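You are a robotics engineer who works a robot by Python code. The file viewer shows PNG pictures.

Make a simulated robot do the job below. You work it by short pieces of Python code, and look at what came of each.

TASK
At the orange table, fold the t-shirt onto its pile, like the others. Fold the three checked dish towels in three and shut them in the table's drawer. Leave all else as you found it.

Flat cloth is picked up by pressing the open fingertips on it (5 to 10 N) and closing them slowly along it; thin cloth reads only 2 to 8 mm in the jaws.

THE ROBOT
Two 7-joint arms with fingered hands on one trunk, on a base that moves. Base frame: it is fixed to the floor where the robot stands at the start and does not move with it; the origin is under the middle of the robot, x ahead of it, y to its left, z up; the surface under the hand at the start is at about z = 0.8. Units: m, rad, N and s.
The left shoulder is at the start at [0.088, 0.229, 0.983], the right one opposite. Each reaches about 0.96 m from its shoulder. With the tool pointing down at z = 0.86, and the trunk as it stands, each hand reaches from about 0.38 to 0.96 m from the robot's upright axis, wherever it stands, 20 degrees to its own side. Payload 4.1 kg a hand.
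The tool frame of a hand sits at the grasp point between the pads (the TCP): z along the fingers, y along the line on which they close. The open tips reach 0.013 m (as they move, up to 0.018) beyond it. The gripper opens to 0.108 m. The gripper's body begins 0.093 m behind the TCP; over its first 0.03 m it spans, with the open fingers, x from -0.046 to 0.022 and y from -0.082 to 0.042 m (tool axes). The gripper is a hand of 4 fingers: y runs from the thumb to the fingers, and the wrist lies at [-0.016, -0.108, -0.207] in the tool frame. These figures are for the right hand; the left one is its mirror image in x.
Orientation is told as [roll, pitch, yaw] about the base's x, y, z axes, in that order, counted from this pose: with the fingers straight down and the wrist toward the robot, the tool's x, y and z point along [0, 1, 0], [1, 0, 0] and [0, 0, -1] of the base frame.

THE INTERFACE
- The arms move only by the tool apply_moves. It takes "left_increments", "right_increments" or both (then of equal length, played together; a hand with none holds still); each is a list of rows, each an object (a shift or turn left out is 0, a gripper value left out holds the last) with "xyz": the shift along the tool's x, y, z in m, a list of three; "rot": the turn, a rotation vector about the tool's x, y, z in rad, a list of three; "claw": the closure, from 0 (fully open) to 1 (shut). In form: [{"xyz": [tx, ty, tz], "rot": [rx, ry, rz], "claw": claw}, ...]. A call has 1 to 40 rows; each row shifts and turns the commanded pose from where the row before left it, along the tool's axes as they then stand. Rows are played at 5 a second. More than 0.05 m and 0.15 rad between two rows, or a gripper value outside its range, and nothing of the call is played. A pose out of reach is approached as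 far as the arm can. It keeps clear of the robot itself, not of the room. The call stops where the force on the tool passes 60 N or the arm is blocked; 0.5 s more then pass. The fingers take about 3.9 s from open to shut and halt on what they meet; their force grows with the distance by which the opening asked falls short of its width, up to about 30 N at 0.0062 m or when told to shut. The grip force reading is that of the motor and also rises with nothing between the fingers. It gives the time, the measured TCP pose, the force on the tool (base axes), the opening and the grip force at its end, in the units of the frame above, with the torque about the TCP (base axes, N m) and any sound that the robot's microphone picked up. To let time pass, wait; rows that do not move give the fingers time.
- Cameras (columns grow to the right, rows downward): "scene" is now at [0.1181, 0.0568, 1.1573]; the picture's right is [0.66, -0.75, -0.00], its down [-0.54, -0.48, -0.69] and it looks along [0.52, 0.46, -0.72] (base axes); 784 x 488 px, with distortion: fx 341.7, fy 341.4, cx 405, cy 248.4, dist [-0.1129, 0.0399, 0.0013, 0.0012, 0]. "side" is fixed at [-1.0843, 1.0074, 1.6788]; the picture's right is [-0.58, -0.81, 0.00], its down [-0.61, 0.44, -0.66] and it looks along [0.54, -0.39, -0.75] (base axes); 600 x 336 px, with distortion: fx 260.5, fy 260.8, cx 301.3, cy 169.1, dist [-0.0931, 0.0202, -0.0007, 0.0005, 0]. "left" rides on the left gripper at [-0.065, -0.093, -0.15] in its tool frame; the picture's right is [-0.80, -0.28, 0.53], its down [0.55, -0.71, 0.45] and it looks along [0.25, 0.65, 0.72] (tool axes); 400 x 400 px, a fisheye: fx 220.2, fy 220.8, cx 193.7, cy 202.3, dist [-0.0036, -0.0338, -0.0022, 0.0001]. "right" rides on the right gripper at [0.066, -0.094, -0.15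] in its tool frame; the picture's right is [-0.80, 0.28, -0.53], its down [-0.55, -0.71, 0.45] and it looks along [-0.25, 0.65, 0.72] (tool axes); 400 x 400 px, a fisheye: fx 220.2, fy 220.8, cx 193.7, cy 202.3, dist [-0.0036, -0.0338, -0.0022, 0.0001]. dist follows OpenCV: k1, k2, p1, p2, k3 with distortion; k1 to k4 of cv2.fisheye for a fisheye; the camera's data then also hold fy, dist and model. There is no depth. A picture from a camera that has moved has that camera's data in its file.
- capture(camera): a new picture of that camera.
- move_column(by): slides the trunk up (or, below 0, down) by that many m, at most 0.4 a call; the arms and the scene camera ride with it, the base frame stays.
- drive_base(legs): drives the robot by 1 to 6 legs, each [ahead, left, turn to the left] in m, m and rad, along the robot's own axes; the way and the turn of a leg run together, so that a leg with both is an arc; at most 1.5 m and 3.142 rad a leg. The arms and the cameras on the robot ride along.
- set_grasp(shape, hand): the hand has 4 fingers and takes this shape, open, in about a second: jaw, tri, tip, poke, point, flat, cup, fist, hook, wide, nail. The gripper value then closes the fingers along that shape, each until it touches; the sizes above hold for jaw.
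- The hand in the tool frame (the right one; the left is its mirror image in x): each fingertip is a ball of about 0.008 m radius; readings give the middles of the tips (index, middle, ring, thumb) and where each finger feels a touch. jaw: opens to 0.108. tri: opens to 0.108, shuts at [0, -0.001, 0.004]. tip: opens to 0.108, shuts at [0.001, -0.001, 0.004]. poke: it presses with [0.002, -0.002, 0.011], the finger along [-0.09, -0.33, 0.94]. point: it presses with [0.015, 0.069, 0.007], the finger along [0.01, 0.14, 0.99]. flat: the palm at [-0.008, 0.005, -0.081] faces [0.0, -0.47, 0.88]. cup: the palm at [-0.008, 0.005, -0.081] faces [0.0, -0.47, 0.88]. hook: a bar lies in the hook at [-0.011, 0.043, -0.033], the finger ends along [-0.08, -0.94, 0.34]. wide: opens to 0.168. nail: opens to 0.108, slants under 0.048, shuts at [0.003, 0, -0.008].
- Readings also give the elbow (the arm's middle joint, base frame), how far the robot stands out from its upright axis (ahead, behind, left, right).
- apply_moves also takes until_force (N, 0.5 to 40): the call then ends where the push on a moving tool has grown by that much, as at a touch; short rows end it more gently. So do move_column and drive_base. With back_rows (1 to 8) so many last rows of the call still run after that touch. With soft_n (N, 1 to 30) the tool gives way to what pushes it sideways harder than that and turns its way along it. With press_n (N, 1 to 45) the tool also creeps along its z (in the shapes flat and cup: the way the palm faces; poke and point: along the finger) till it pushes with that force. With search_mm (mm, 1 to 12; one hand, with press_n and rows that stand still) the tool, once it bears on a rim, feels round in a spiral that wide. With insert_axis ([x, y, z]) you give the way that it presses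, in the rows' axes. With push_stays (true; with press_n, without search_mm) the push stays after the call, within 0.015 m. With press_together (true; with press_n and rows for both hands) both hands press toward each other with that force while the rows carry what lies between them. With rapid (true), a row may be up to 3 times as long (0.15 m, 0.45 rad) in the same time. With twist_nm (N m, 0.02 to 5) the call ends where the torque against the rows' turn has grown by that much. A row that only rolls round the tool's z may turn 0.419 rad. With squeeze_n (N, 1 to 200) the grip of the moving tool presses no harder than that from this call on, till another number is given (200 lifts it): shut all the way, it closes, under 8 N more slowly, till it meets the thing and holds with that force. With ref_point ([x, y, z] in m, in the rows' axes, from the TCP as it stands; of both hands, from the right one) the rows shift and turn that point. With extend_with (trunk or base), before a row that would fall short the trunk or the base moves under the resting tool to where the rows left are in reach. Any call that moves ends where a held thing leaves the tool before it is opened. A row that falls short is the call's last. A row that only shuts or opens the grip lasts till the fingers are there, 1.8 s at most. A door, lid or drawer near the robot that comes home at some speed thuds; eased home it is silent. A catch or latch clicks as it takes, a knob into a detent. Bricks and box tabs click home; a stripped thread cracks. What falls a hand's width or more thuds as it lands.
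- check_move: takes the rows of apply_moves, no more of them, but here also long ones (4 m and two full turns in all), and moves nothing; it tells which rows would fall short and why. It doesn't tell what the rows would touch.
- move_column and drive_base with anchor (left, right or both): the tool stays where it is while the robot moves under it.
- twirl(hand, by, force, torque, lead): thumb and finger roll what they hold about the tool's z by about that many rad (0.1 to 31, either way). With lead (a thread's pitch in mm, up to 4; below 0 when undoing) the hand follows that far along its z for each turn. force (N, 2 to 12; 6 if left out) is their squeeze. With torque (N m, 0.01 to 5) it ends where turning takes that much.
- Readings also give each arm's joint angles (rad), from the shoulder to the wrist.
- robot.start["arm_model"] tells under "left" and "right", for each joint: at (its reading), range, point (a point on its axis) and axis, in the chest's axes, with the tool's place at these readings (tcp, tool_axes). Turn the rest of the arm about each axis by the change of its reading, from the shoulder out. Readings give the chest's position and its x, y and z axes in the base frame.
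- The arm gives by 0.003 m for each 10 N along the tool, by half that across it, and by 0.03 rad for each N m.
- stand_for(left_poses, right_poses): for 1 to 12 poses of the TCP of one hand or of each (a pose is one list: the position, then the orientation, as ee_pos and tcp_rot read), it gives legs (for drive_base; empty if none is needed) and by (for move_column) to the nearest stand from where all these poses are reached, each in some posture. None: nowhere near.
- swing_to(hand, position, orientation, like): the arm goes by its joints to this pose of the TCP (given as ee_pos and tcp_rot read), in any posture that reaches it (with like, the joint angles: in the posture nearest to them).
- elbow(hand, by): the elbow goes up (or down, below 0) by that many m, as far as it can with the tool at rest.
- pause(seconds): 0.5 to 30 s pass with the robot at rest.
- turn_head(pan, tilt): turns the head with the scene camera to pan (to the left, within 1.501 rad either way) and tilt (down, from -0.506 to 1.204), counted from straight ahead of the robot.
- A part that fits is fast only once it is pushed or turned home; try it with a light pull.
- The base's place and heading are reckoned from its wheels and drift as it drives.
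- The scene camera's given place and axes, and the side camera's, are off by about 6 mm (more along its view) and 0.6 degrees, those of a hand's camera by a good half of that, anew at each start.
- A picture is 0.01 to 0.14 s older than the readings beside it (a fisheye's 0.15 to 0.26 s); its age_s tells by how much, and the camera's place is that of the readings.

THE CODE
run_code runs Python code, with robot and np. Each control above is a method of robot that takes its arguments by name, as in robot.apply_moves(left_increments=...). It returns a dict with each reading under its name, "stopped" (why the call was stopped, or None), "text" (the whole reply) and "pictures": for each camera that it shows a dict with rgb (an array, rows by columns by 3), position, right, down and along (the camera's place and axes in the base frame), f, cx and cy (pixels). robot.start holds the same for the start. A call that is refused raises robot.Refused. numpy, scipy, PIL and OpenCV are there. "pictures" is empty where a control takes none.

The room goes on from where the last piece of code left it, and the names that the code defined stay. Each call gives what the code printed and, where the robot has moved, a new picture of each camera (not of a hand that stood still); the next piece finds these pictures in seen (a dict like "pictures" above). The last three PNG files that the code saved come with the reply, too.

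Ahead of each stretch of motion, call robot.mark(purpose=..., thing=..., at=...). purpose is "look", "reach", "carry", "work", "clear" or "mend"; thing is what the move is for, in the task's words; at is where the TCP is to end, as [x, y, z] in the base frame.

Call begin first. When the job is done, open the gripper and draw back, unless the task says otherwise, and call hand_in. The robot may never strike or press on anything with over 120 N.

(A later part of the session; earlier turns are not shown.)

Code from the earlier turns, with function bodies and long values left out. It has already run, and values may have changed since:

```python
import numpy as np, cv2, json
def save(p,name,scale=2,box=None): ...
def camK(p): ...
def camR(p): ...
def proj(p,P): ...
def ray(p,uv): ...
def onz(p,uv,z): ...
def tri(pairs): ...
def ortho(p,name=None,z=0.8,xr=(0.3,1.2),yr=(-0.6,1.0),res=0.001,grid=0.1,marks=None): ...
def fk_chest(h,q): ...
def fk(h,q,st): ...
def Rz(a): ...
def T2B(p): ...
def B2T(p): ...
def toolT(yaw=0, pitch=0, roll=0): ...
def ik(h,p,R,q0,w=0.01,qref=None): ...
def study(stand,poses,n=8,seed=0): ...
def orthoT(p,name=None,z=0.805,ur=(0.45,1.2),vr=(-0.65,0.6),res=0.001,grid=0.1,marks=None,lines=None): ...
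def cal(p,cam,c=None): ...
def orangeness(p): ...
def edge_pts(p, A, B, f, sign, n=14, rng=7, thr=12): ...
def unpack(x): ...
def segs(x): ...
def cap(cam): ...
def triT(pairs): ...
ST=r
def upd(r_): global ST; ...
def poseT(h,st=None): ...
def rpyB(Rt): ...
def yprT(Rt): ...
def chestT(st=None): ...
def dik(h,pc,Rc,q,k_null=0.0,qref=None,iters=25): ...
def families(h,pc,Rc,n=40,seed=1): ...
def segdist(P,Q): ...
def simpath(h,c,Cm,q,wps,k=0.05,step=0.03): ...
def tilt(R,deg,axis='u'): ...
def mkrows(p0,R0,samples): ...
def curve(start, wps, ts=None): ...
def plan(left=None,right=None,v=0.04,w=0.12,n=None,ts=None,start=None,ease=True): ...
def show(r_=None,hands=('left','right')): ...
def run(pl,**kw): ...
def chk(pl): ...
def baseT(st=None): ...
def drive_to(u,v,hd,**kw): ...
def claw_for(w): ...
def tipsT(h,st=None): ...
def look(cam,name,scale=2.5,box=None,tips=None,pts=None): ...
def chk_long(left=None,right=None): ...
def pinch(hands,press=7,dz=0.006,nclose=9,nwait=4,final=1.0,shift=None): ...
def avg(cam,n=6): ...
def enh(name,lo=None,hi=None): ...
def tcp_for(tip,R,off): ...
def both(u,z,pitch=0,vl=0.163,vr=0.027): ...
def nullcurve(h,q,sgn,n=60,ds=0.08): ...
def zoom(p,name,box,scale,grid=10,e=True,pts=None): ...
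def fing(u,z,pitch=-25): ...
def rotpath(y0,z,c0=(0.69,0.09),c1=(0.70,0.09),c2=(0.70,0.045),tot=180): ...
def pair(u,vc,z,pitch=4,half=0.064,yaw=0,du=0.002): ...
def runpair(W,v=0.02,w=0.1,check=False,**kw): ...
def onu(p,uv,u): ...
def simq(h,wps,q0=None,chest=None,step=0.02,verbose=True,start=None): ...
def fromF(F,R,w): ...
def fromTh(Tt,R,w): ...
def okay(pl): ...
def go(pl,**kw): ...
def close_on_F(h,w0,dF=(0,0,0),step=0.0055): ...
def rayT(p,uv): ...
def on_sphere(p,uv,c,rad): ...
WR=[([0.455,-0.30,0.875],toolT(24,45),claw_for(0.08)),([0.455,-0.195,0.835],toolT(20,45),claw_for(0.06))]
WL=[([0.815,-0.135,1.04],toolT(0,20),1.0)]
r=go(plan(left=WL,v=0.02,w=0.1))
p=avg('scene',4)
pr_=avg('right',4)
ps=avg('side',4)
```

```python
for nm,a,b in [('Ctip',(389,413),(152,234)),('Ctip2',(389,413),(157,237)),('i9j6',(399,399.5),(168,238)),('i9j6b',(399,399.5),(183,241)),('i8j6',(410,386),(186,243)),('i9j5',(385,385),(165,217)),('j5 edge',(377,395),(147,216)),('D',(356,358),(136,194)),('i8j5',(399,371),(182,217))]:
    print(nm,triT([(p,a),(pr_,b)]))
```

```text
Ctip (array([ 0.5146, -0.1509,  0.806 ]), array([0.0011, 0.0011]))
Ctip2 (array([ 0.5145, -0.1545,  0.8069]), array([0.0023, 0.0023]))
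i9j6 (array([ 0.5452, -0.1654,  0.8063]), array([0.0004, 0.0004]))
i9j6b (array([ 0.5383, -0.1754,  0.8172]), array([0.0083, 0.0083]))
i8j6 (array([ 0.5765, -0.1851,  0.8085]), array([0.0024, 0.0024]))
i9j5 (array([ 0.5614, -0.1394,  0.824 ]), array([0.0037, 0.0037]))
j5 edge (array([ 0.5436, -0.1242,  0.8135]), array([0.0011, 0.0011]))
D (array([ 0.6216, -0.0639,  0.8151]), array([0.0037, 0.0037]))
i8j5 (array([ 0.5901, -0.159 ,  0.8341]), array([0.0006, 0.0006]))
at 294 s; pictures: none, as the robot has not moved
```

```python
RR=toolT(10,45); w=0.06
robot.mark(purpose='reach',thing='red checked dish towel',at=list(T2B(fromF([0.533,-0.151,0.8095],RR,w))))
W=[(fromF([0.535,-0.158,0.838],RR,w),RR,claw_for(w)),(fromF([0.549,-0.150,0.818],RR,w),RR,claw_for(w)),(fromF([0.549,-0.150,0.8097],RR,w),RR,claw_for(w))]
r=go(plan(right=W,v=0.015)); print(np.round(tipsT('right'),4))
p0,R0=poseT('right')
rows=plan(right=[(p0+[-0.016,0,0],R0,claw_for(w))],v=0.007)['right_increments']+close_on_F('right',w,(-0.005,0,0.002))
r=go({'right_increments':rows}); show(r,('right',))
p0,R0=poseT('right')
robot.mark(purpose='work',thing='red checked dish towel',at=list(T2B([0.54,-0.26,0.89])))
r=go(plan(right=[(p0+[-0.004,-0.01,0.035],toolT(12,40),1.0)],v=0.02)); show(r,('right',))
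look('right','r.png',2.5)
```

```text
[[ 0.5476 -0.1426  0.8108]
 [ 0.5513 -0.1603  0.8109]
 [ 0.5514 -0.1779  0.813 ]
 [ 0.4964 -0.1624  0.7572]]
t 300.4 stopped: None
  right [ 0.5197 -0.151   0.8091] [10.1 44.8 -0.1] w 0.0032 gf 30.2 F [-1.0, 2.6, -1.3] elb [ 0.35 -0.54  0.9 ] q [ 0.67  0.27 -1.68  1.78 -0.82 -1.61  1.74]
    left_mean force : [-2.69, 0.71, -0.1]
    right_mean force : [0.28, 1.88, -0.43]
    right joints allow a turn about the tool's z of : [1.047, -2.618]
t 301.3 stopped: None
  right [ 0.516  -0.1616  0.8437] [12.  39.9 -0. ] w 0.001 gf 29.6 F [-1.7, 3.0, -0.8] elb [ 0.37 -0.55  0.91] q [ 0.7   0.32 -1.63  1.96 -0.7  -1.64  1.63]
    right joints allow a turn about the tool's z of : [1.047, -2.793]
at 301 s; pictures: scene, right, side, r.png
```

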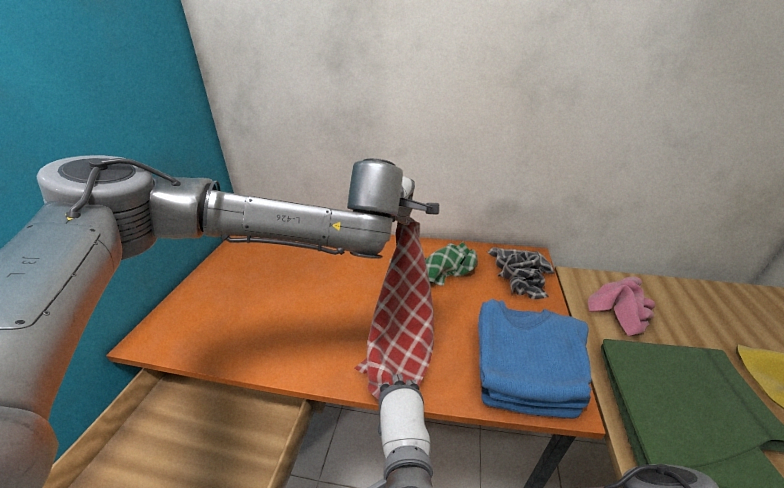

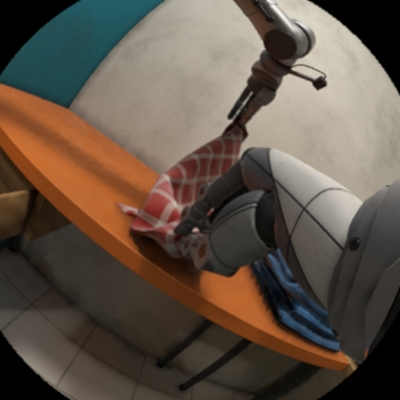

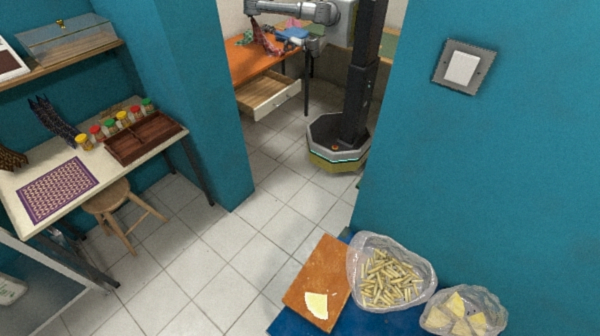

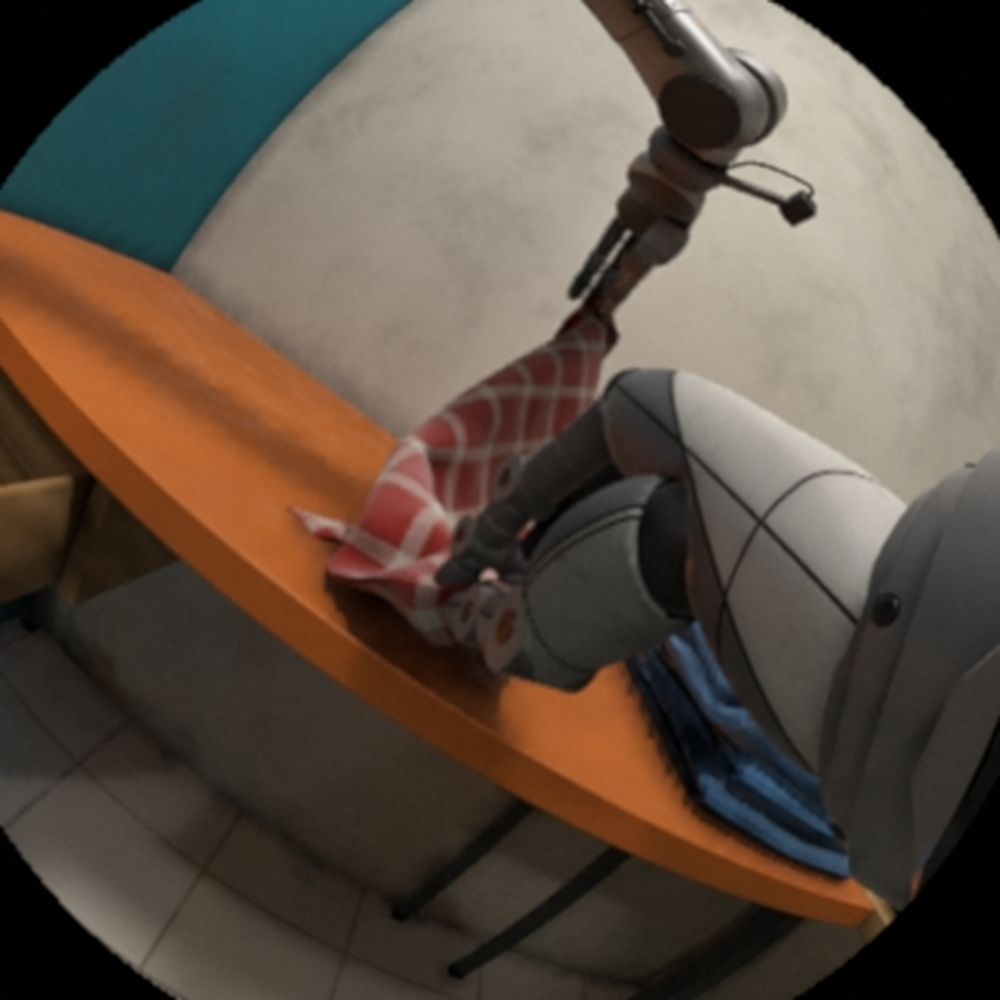

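```python
robot.mark(purpose='work',thing='red checked dish towel',at=list(T2B([0.505,-0.285,0.885])))
r=go(plan(right=[([0.512,-0.21,0.88],toolT(18,38),1.0),([0.505,-0.285,0.885],toolT(25,38),1.0)],left=[([0.81,-0.115,1.04],toolT(-5,20),1.0),([0.80,-0.09,1.035],toolT(-10,20),1.0)],v=0.018)); show(r)
p=avg('scene',4); pr_=avg('right',4); ps=avg('side',4)
zoom(p,'s.png',(300,200,520,460),4); save(pr_,'r.png',2.5); zoom(ps,'sd.png',(235,0,315,75),10)
```

```text
t 304.0 stopped: None
  left [ 0.8003 -0.0903  1.0355] [-9.8 19.9 -0. ] w 0.0082 gf 30.2 F [-1.9, -0.1, -0.8] elb [0.42 0.22 1.24] q [ 1.42  1.04 -1.54  1.87  0.51 -0.88  1.49]
  right [ 0.5045 -0.2853  0.8847] [24.5 38.   0.1] w 0.0004 gf 29.7 F [0.5, 3.3, -2.0] elb [ 0.35 -0.72  0.99] q [ 0.72  0.82 -1.64  2.33 -0.71 -1.32  1.66]
    left joints allow a turn about the tool's z of : [0.873, -2.094]
    right joints allow a turn about the tool's z of : [1.745, -3.316]
at 304 s; pictures: scene, right, left, side, s.png, r.png, sd.png
```

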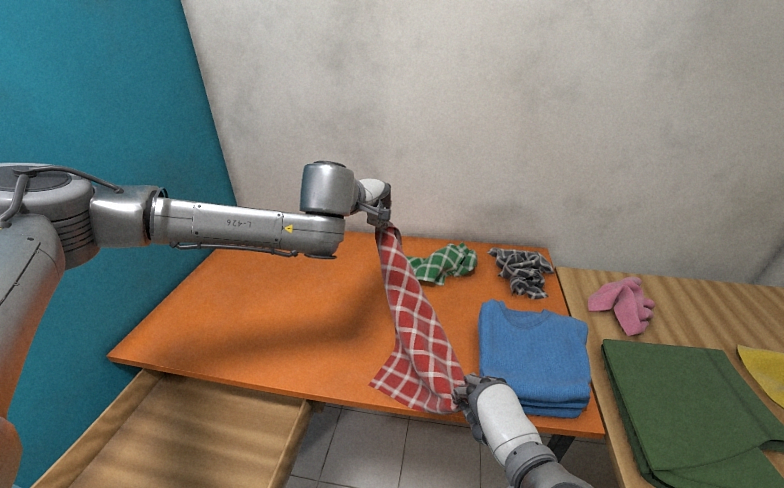

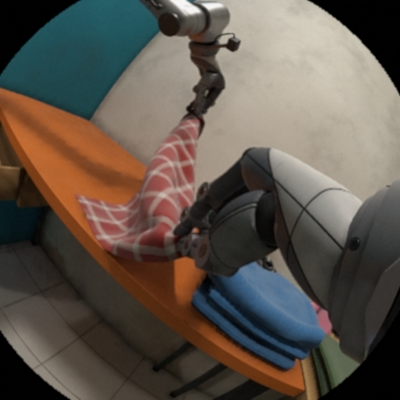

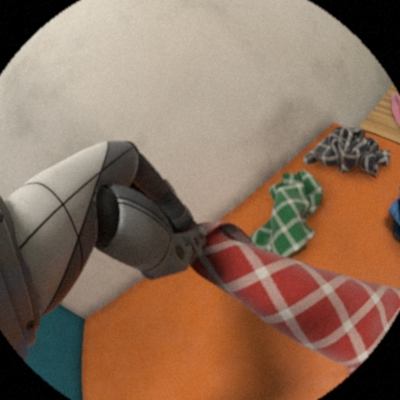

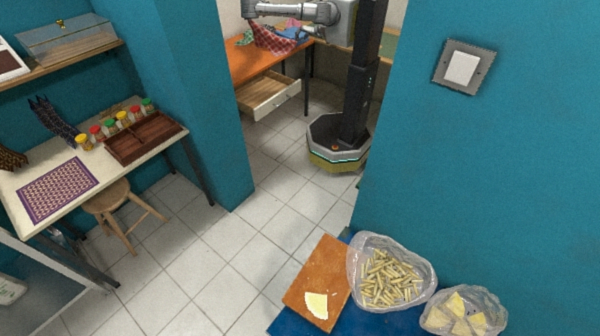

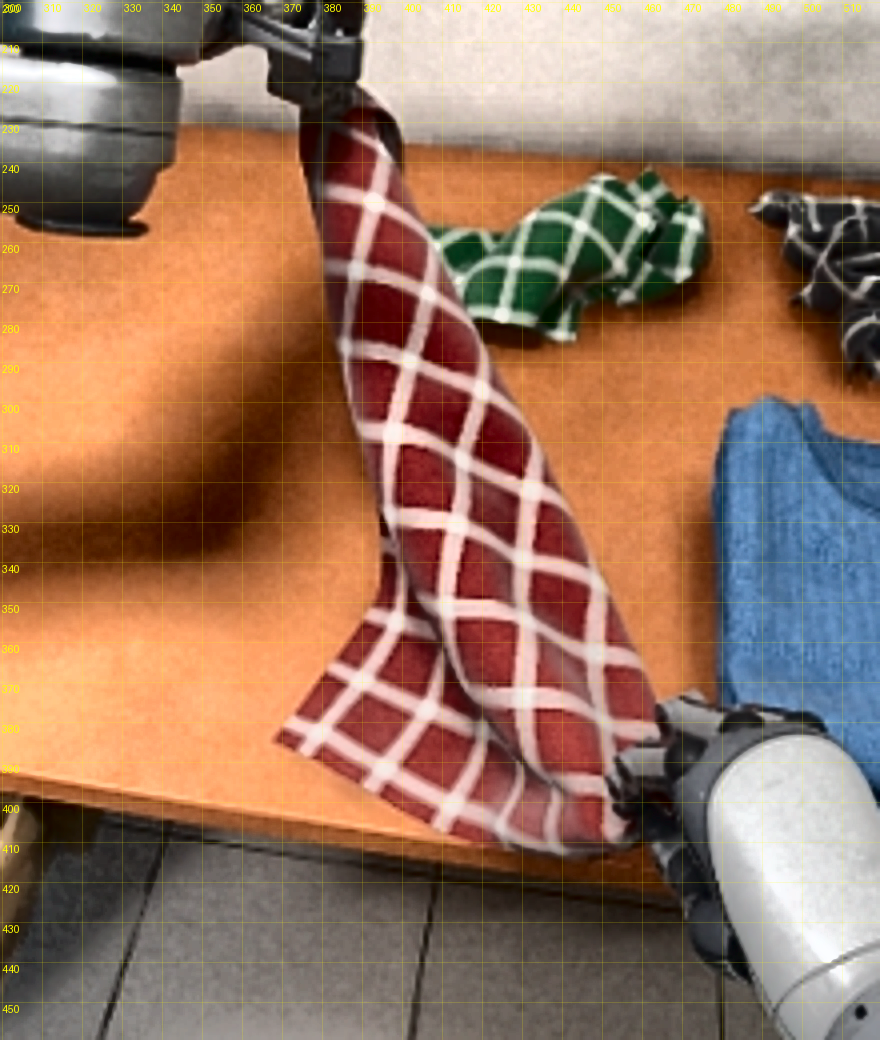

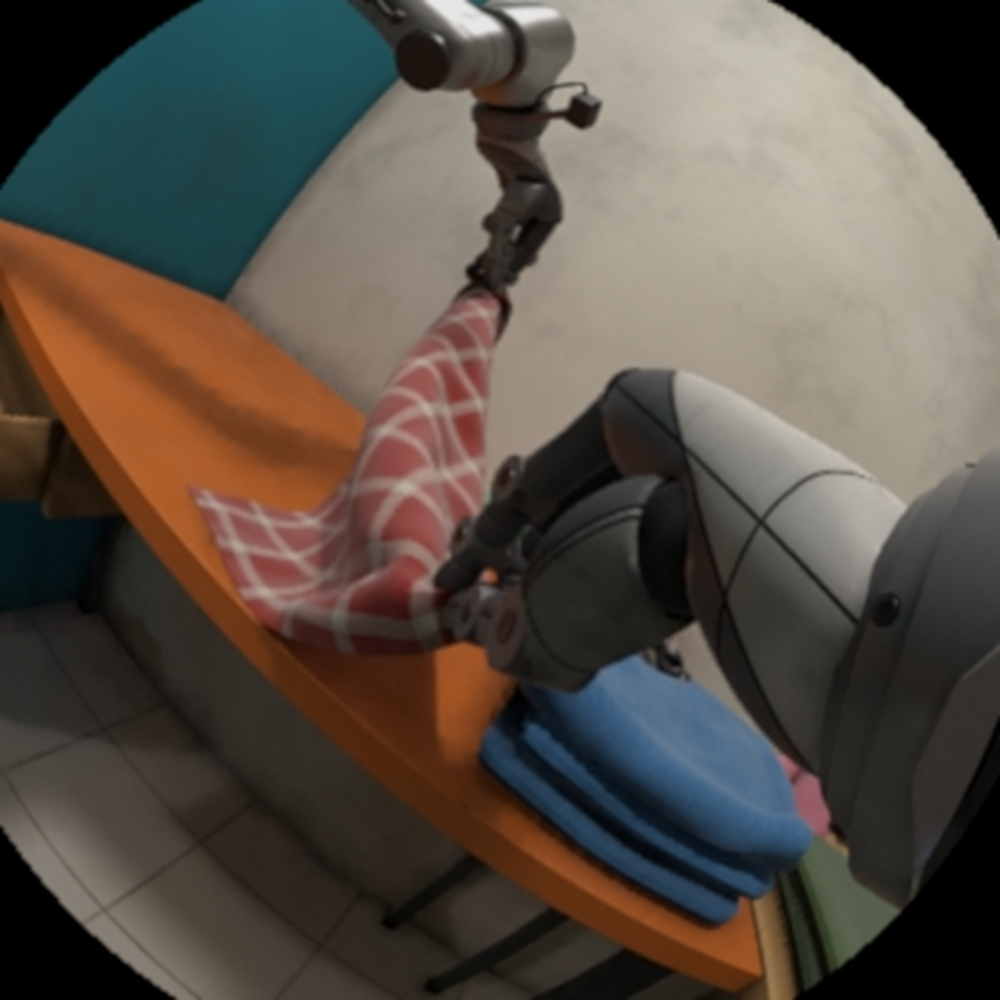

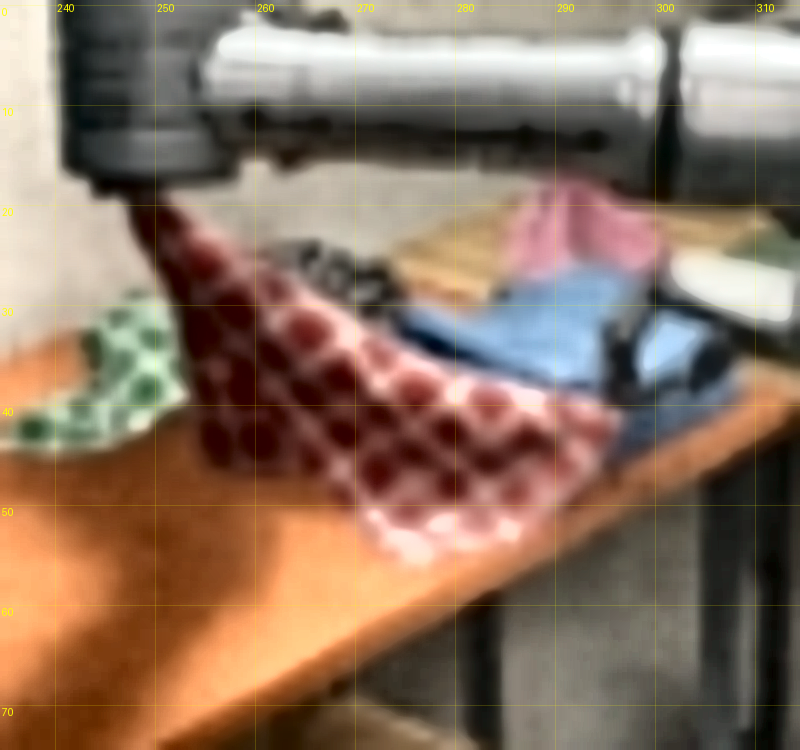

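```python
Dp=B2T(onz(p,(368,384),0.804)[0]); print(Dp)
robot.mark(purpose='carry',thing='red checked dish towel',at=list(T2B([0.835,-0.05,0.84])))
pl=plan(left=[([0.83,-0.065,0.93],toolT(-12,14),1.0),([0.835,-0.05,0.845],toolT(-12,8),1.0)],v=0.035)
pl['left_increments']+=[{'claw':claw_for(0.035)}]
r=go(pl); show(r,('left',))
RL=toolT(-12,45); w=0.1
robot.mark(purpose='reach',thing='red checked dish towel',at=list(T2B(fromF([0.58,-0.12,0.84],RL,w))))
W=[([0.83,-0.04,0.90],toolT(-12,10),claw_for(0.05)),([0.70,-0.03,0.94],toolT(-12,25),claw_for(0.07)),([0.55,-0.07,0.89],toolT(-12,42),claw_for(0.09)),(fromF([0.565,-0.105,0.862],RL,w),RL,claw_for(w))]
simq('left',W)
r=go(plan(left=W,v=0.04)); show(r,('left',)); print(np.round(tipsT('left'),3))
p=avg('scene',4); pl_=avg('left',4); pr_=avg('right',4)
zoom(p,'s.png',(280,240,520,480),4); save(pl_,'l.png',2.5); save(pr_,'r.png',2.5)
```

```text
[ 0.5691 -0.0987  0.804 ]
t 307.3 stopped: None
  left [ 0.8347 -0.0501  0.8448] [-12.3   8.2   0.2] w 0.0346 gf 0.1 F [-1.5, 0.0, 0.8] elb [0.45 0.19 1.16] q [ 1.26  0.86 -1.68  1.46  0.59 -0.57  1.34]
    left joints allow a turn about the tool's z of : [1.222, -1.92]
left [ 0.83 -0.04  0.9 ] err 0.000 q [ 1.31  0.95 -1.64  1.58  0.63 -0.62  1.32] elb [0.44 0.21 1.19] max elb v(u>.25) 0.21
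left [ 0.7  -0.03  0.94] err 0.000 q [ 0.96  1.21 -1.39  2.1   0.   -0.86  1.63] elb [0.34 0.3  1.15] max elb v(u>.25) 0.30
left [ 0.55 -0.07  0.89] err 0.000 q [ 0.43  1.1  -1.31  2.28 -0.82 -1.11  1.78] elb [0.24 0.31 1.02] max elb v(u>.25) 0.31
left [ 0.522 -0.096  0.824] err 0.000 q [ 0.3   0.95 -1.33  2.11 -1.07 -1.1   1.87] elb [0.22 0.28 0.96] max elb v(u>.25) -9.00
t 311.2 stopped: None
  left [ 0.5222 -0.0968  0.825 ] [-11.6  44.5   0. ] w 0.1028 gf 0.0 F [-3.2, 2.1, -0.3] elb [0.26 0.28 0.99] q [ 0.5   0.99 -1.56  2.13 -1.02 -1.26  1.96]
    left joints allow a turn about the tool's z of : [2.269, -2.269]
[[ 0.564 -0.115  0.863]
 [ 0.568 -0.097  0.862]
 [ 0.569 -0.078  0.865]
 [ 0.486 -0.082  0.782]]
at 311 s; pictures: scene, left, side, s.png, l.png, r.png
```

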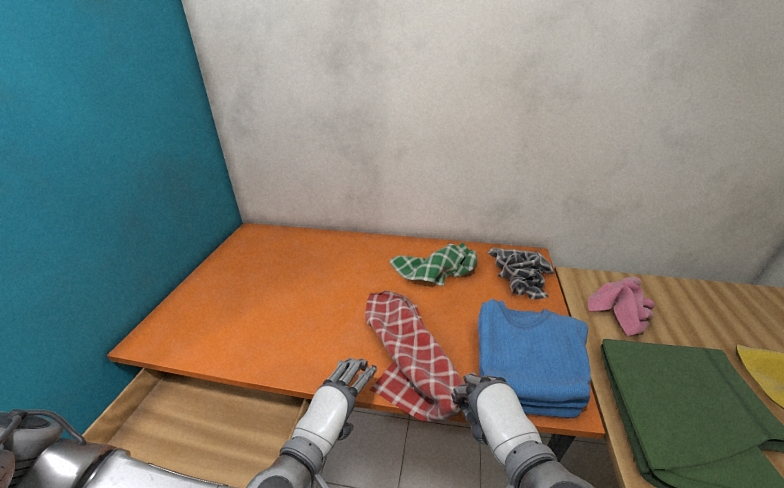

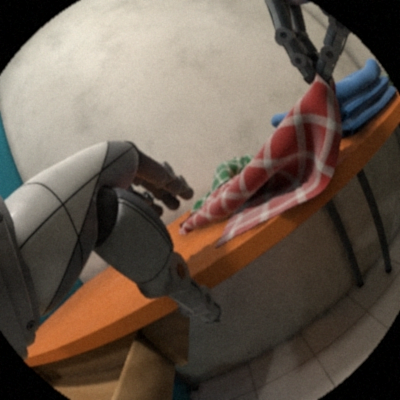

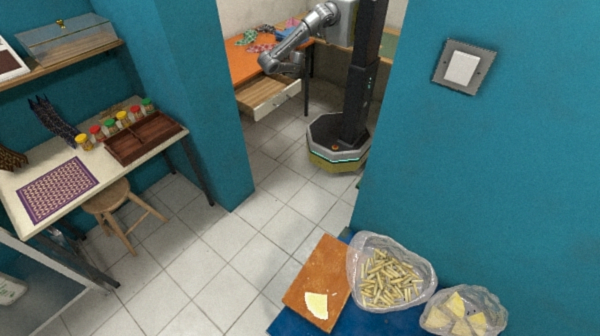

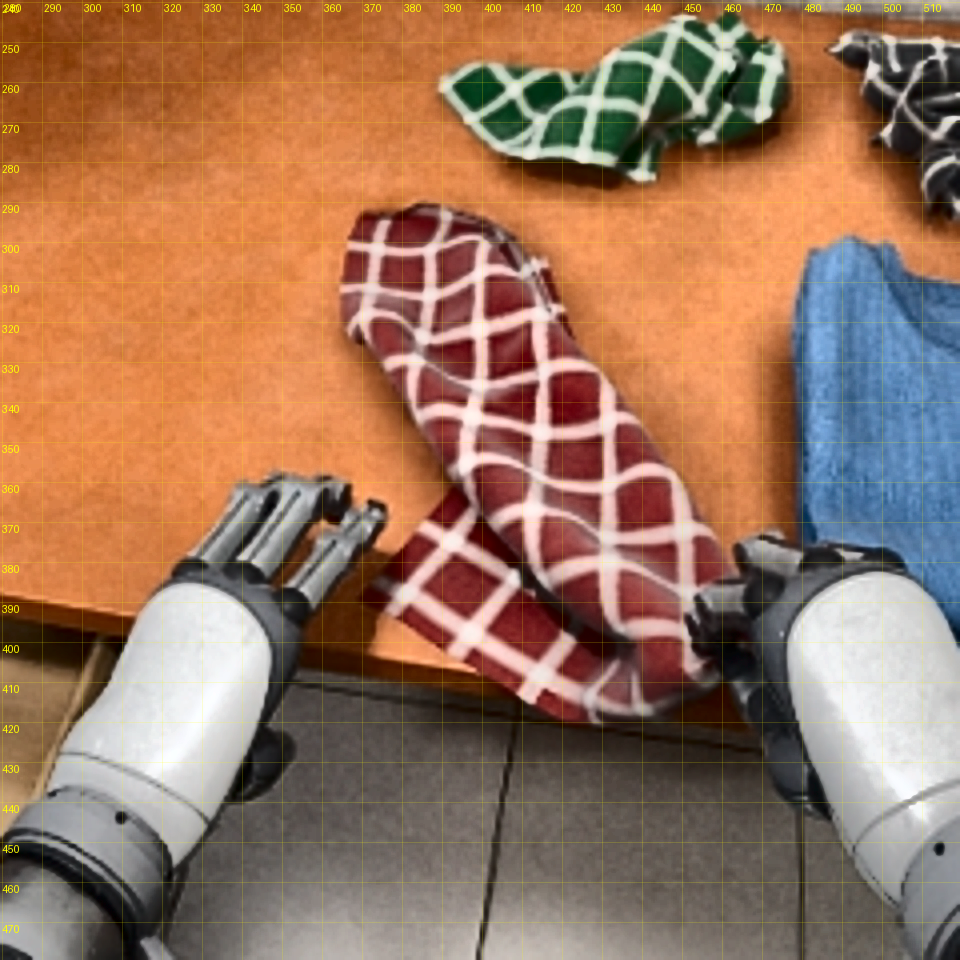

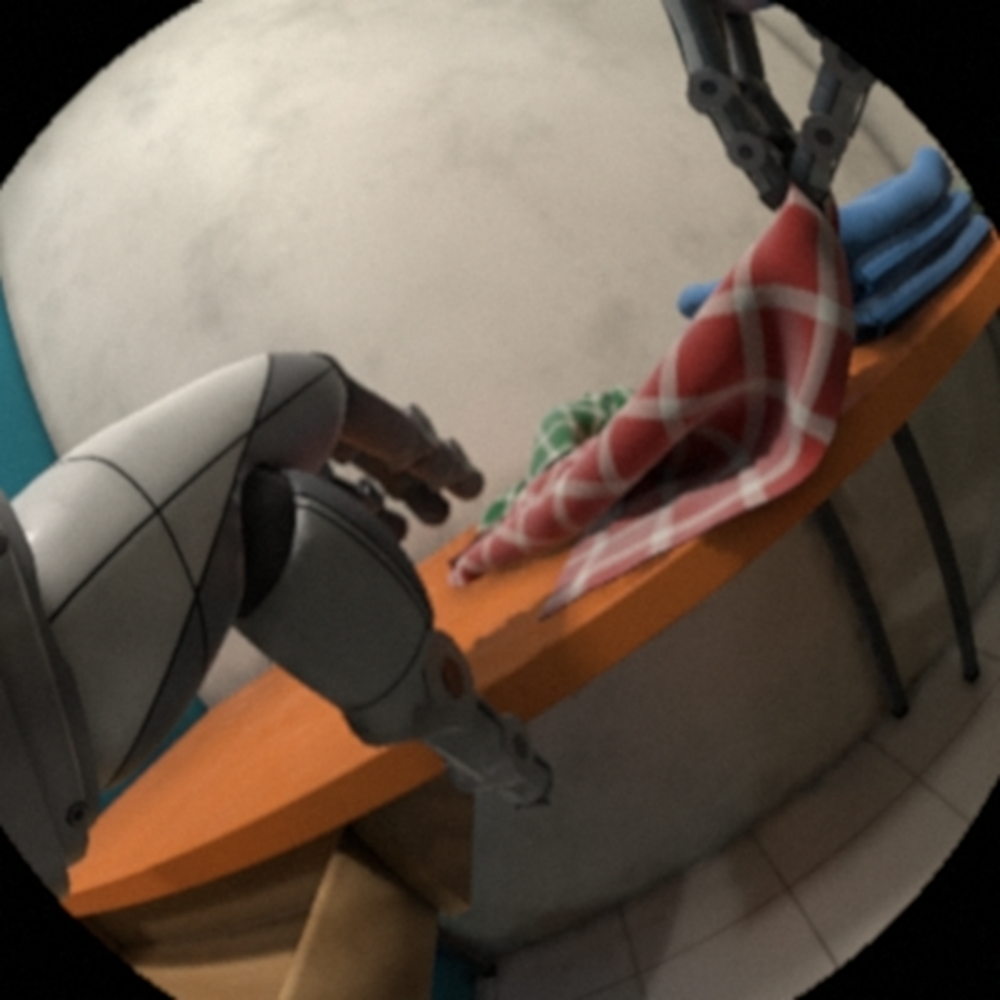

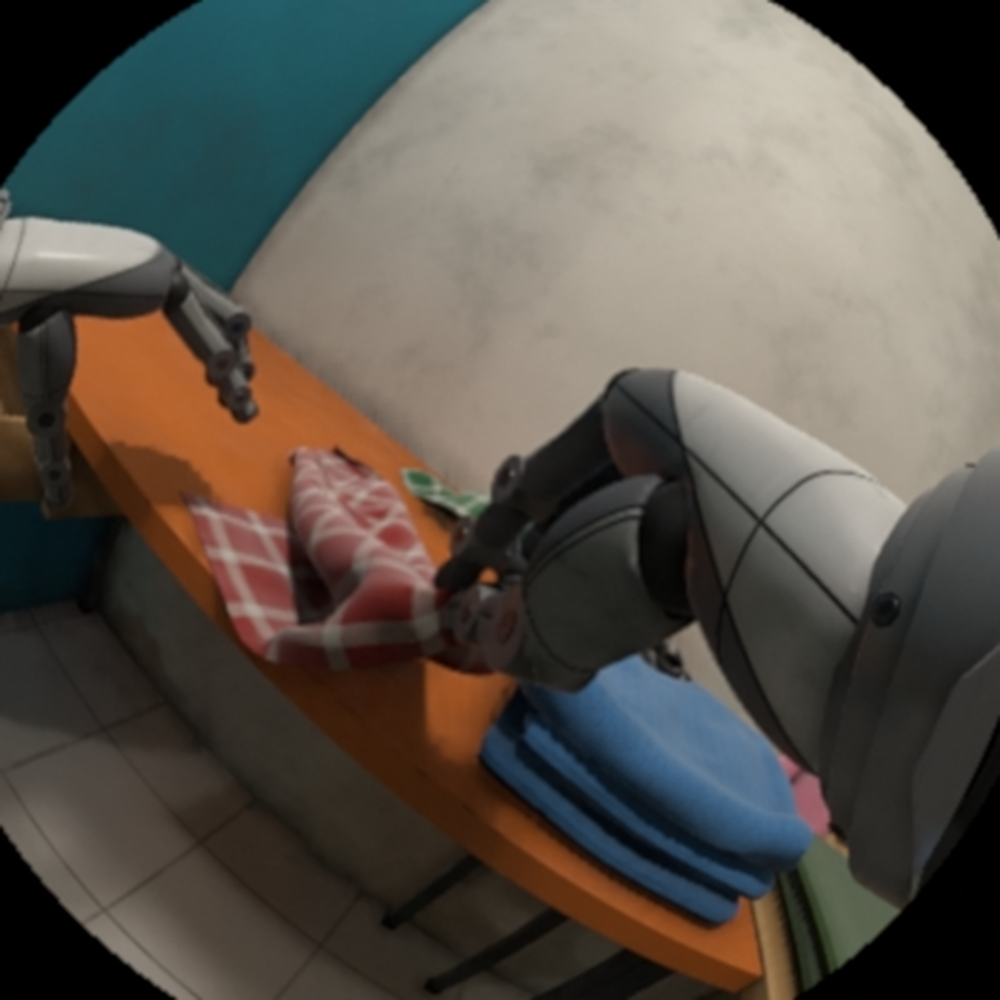

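```python
Dp,e=triT([(p,(369,389)),(pl_,(216,247))]); print(Dp,e, B2T(onz(p,(369,389),0.804)[0]))
def edge_grip(spec,w=0.09,zf=0.8097,uend=0.533):
    # spec: {hand:(F_uv,R)}; fingertips land on the cloth, slide it to the table's edge, thumb closes from below
    r=go(plan(**{h:[(fromF([F[0]-0.002,F[1],zf+0.012],R,w),R,claw_for(w)),(fromF([F[0],F[1],zf],R,w),R,claw_for(w))] for h,(F,R) in spec.items()},v=0.016))
    for h in spec: print(h,'tips',np.round(tipsT(h)[:2].mean(0),4))
    pl=plan(**{h:[(poseT(h)[0]+[uend-F[0],0,0],poseT(h)[1],claw_for(w))] for h,(F,R) in spec.items()},v=0.011)
    for h in spec: pl[h+'_increments']+=close_on_F(h,w,(-0.005,0,0.002))
    return go(pl)
robot.mark(purpose='reach',thing='red checked dish towel',at=list(T2B([0.52,-0.127,0.809])))
r=edge_grip({'left':((0.578,-0.127),toolT(-12,45))},w=0.085); show(r,('left',))
p0,R0=poseT('left')
robot.mark(purpose='work',thing='red checked dish towel',at=list(T2B([0.50,-0.03,1.26])))
r=go(plan(left=[(p0+[-0.005,0.01,0.06],toolT(-15,38),1.0)],v=0.025)); show(r,('left',))
look('left','l.png',2.5)
```

```text
[ 0.5595 -0.1041  0.8007] [0.0016 0.0016] [ 0.5576 -0.1031  0.804 ]
left tips [ 0.5779 -0.127   0.8106]
t 318.0 stopped: None
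  left [ 0.5201 -0.1257  0.8109] [-11.8  45.2  -0.3] w 0.0 gf 16.4 F [-3.6, 0.8, 1.6] elb [0.27 0.26 0.97] q [ 0.49  0.9  -1.57  2.07 -1.04 -1.28  1.94]
    left_mean force : [-3.66, 1.17, 0.97]
    right_mean force : [0.41, -0.7, -2.05]
    left joints allow a turn about the tool's z of : [2.269, -2.269]
    the left forearm leant on something, up to 17 N : 
t 319.3 stopped: None
  left [ 0.5147 -0.1165  0.8699] [-15.1  38.    0. ] w 0.0 gf 9.8 F [-3.0, 1.5, -2.1] elb [0.28 0.28 1.02] q [ 0.58  1.02 -1.56  2.33 -0.79 -1.26  1.77]
    left joints allow a turn about the tool's z of : [3.84, -1.92]
at 319 s; pictures: scene, left, side, l.png
```

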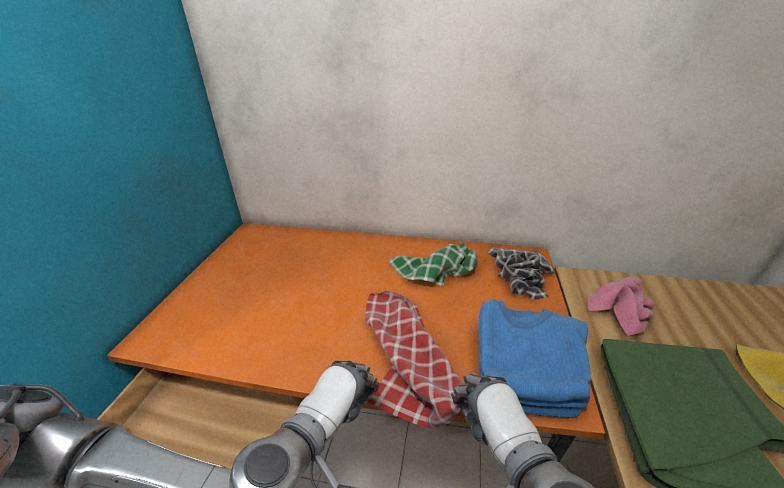

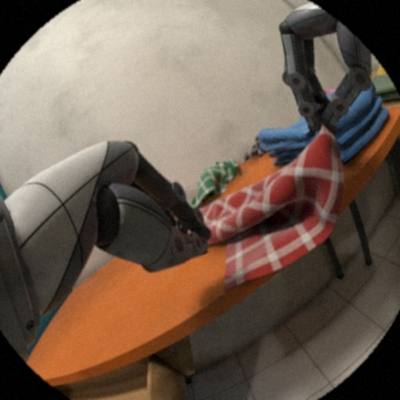

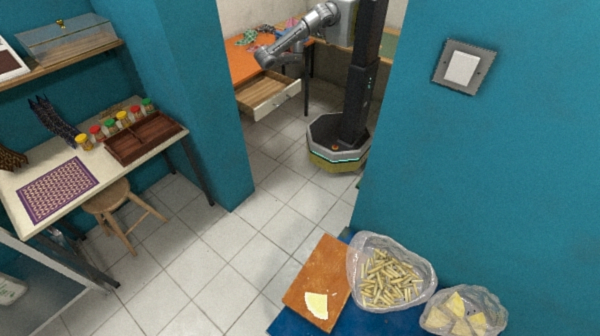

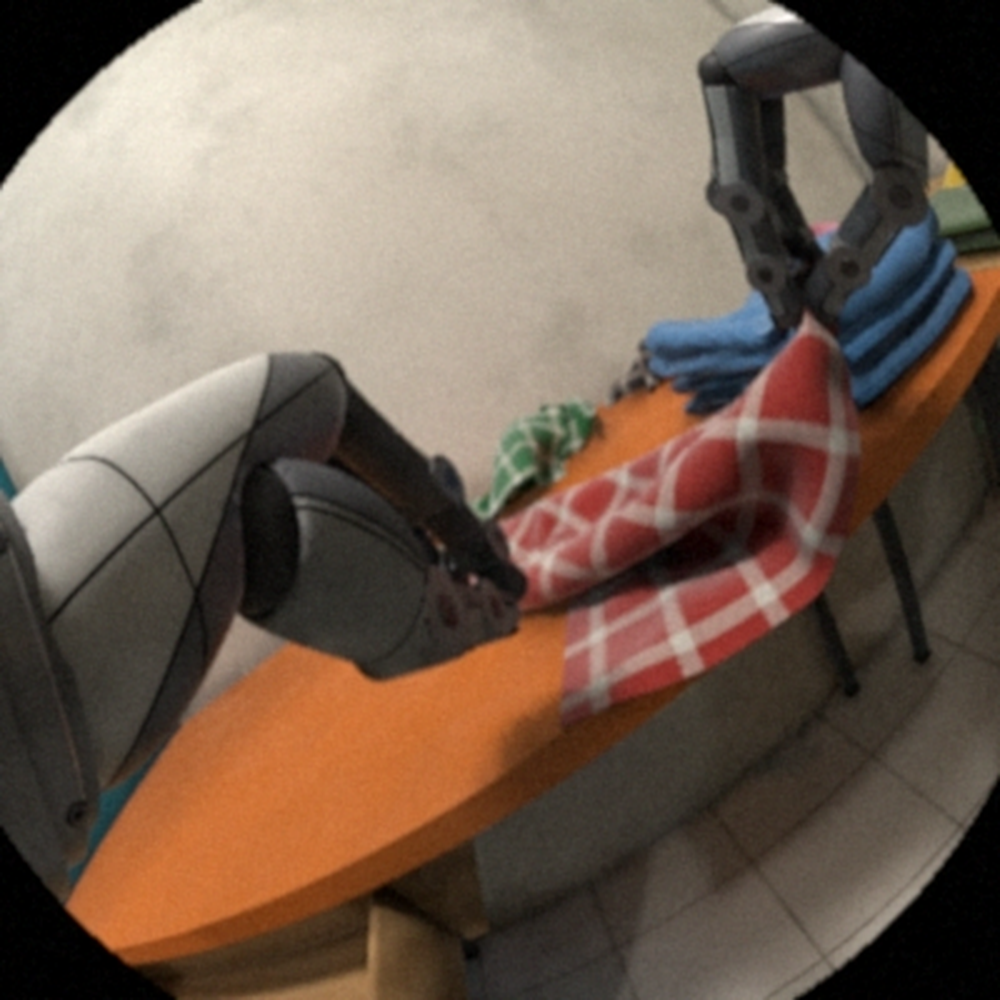

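```python
p=avg('scene',6); pl_=avg('left',6)
orthoT(pl_,'o.png',0.804,(0.48,0.68),(-0.27,-0.03),0.0003,grid=0.02)
zoom(p,'s.png',(340,340,480,440),7)
print(B2T(onz(pl_,(224,291),0.803)[0]))
ps=avg('side',6); zoom(ps,'sd.png',(228,40,320,128),10)
```

```text
[ 0.5314 -0.1057  0.803 ]
at 320 s; pictures: o.png, s.png, sd.png
```

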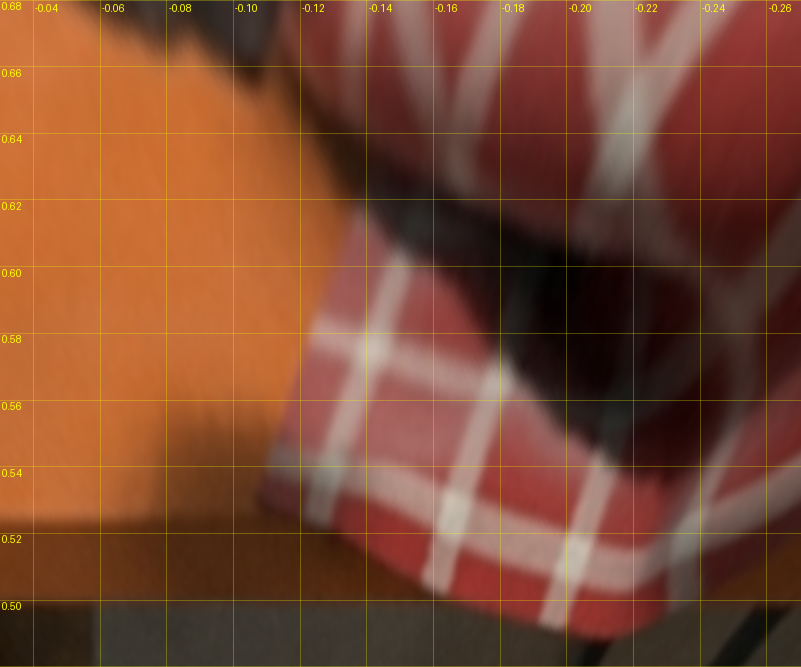

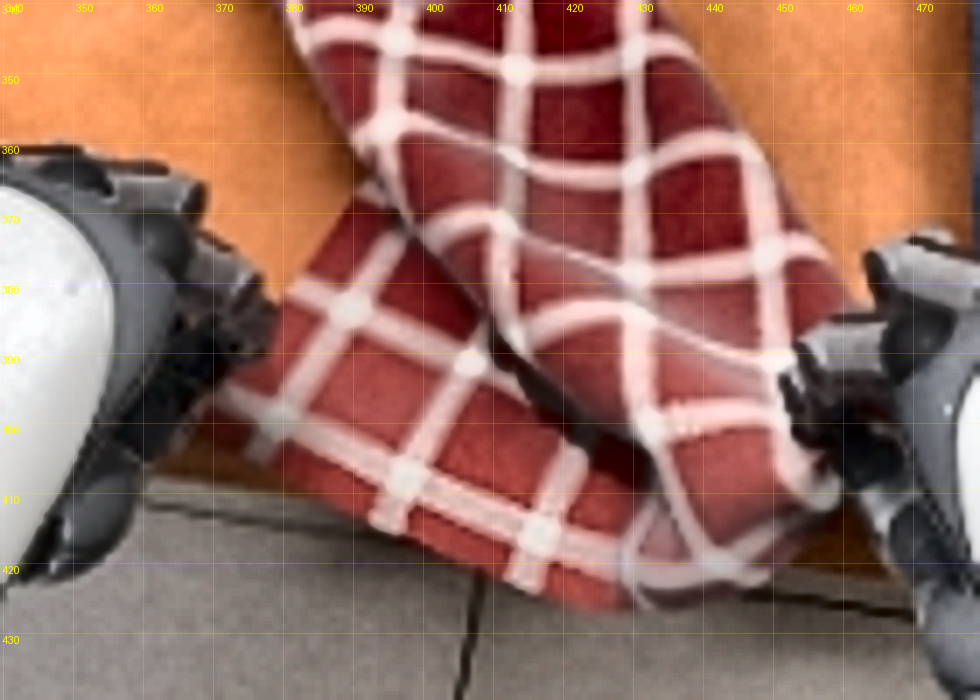

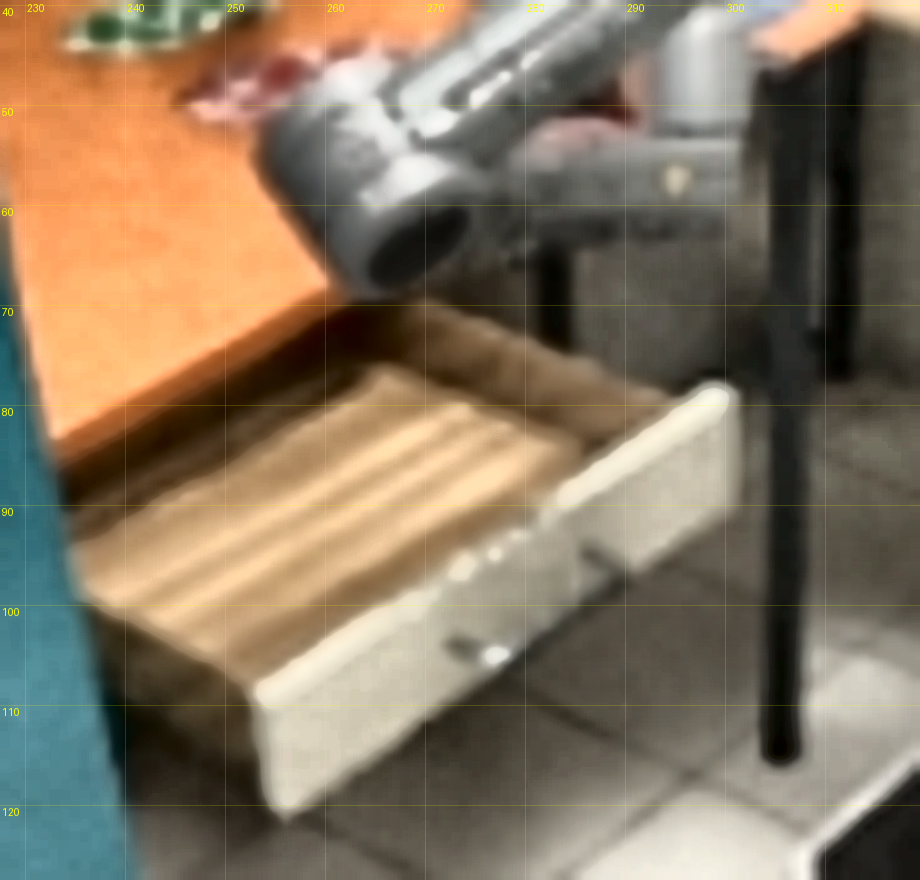

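```python
def edge_grip(spec,w=0.06,zf=0.8095,uend=0.533,via=None):
    d={}
    for h,(F,R) in spec.items():
        d[h]=((via or {}).get(h) or [])+[(fromF([F[0]-0.002,F[1],zf+0.014],R,w),R,claw_for(w)),(fromF([F[0],F[1],zf],R,w),R,claw_for(w))]
    pl=plan(**d,v=0.016)
    for h in spec:   # the fingers need about 0.028 m/s of opening
        pass
    r=go(pl)
    for h in spec: print(h,'tips',np.round(tipsT(h)[:2].mean(0),4),'w',ST[h+'_grip_width'])
    pl=plan(**{h:[(poseT(h)[0]+[uend-F[0],0,0],poseT(h)[1],claw_for(w))] for h,(F,R) in spec.items()},v=0.010)
    for h in spec: pl[h+'_increments']+=close_on_F(h,w,(-0.007,0,0.001))
    return go(pl)
robot.mark(purpose='mend',thing='red checked dish towel',at=list(T2B([0.52,-0.133,0.809])))
RL=toolT(-12,36); w=0.055
r=go(plan(left=[(fromF([0.545,-0.128,0.845],RL,w),RL,claw_for(w))],n=9,ease=False))
r=edge_grip({'left':((0.554,-0.133),RL)},w=w); show(r,('left',))
p0,R0=poseT('left')
if r['left_grip_force']>25:
    robot.mark(purpose='work',thing='red checked dish towel',at=list(T2B([0.50,-0.03,1.26])))
    r=go(plan(left=[(p0+[-0.005,0.01,0.06],toolT(-15,34),1.0)],v=0.025)); show(r,('left',))
look('left','l.png',2.5)
```

```text
left tips [ 0.5538 -0.1322  0.8103] w 0.0536
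t 326.5 stopped: None
  left [ 0.5174 -0.1311  0.8104] [-12.1  35.9   0. ] w 0.0 gf 12.4 F [-2.6, 2.5, 3.7] elb [0.28 0.25 0.98] q [ 0.53  0.9  -1.57  2.17 -0.81 -1.29  1.8 ]
    left_mean force : [-3.26, 2.06, 3.95]
    right_mean force : [0.72, 0.09, -0.64]
    left joints allow a turn about the tool's z of : [3.84, -1.92]
at 327 s; pictures: scene, left, side, l.png
```

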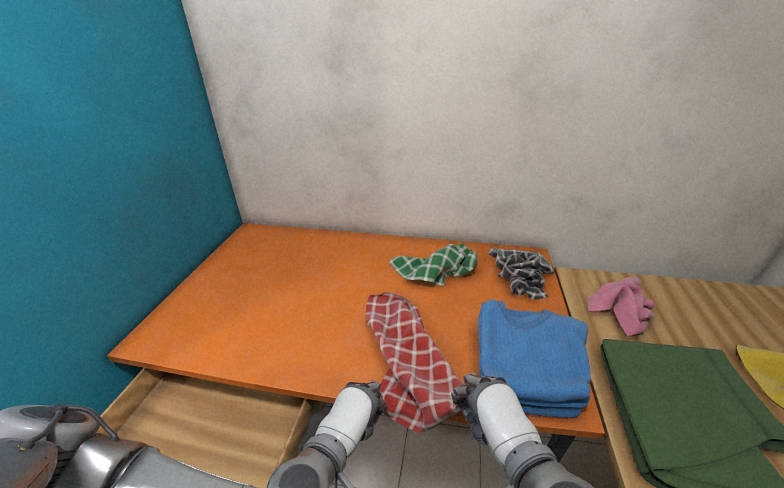

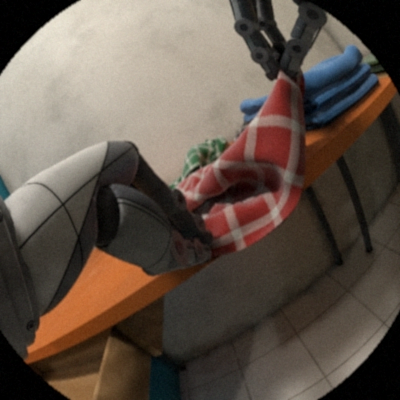

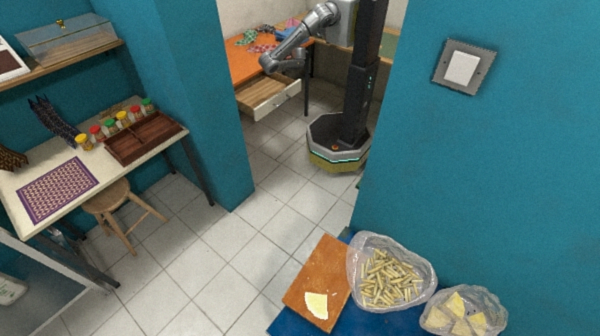

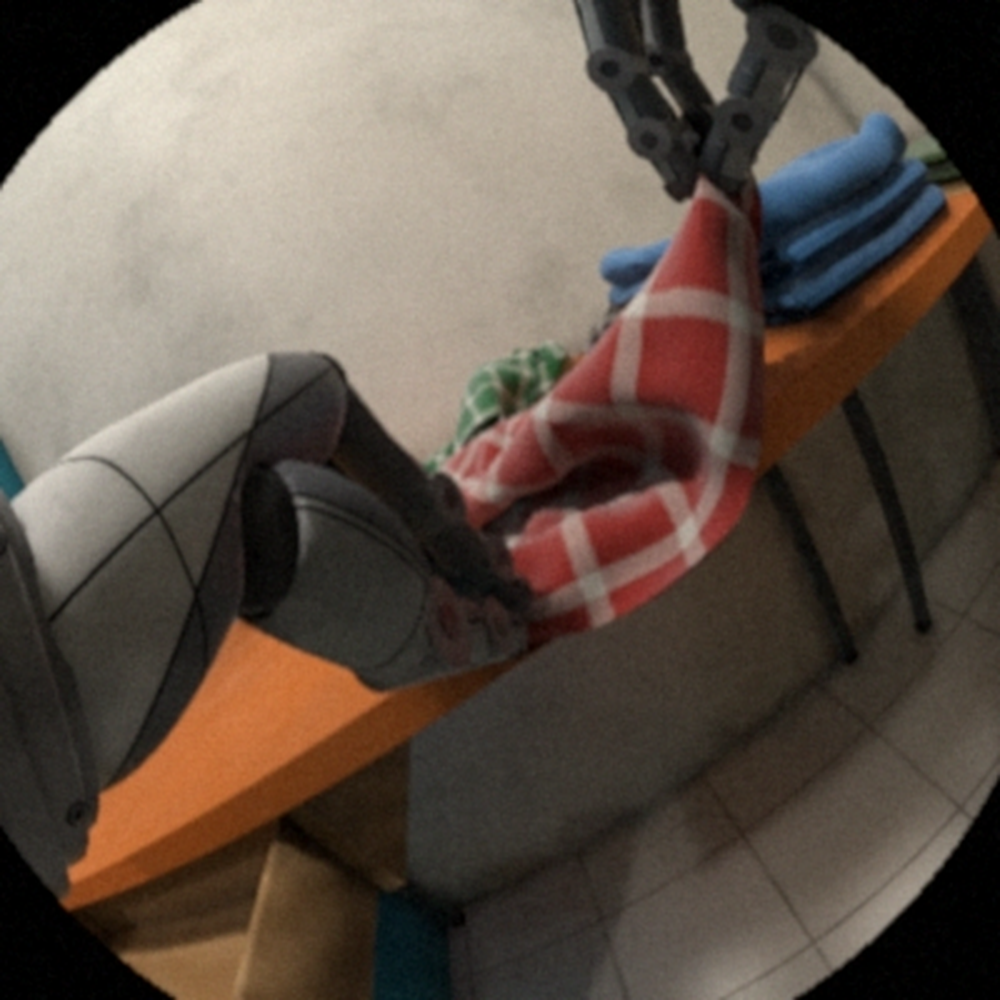

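```python
RL=toolT(-12,38); w=0.05
robot.mark(purpose='mend',thing='red checked dish towel',at=list(T2B([0.52,-0.133,0.809])))
W=[(fromF([0.527,-0.132,0.818],RL,0.02),RL,claw_for(0.02)),(fromF([0.533,-0.133,0.816],RL,w),RL,claw_for(w))]
r=go(plan(left=W,n=9,ease=False))
r=go(plan(left=[(fromTh([0.512,-0.127,0.775],RL,w),RL,claw_for(w))],v=0.01)); print(np.round(tipsT('left'),4))
pl_=avg('left',4); save(pl_,'l.png',2.5); p=avg('scene',4); zoom(p,'s.png',(320,340,480,450),6)
```

```text
[[ 0.5616 -0.1475  0.8155]
 [ 0.5666 -0.1295  0.8151]
 [ 0.5683 -0.1115  0.8171]
 [ 0.5128 -0.1255  0.7747]]
at 330 s; pictures: scene, left, side, l.png, s.png
```

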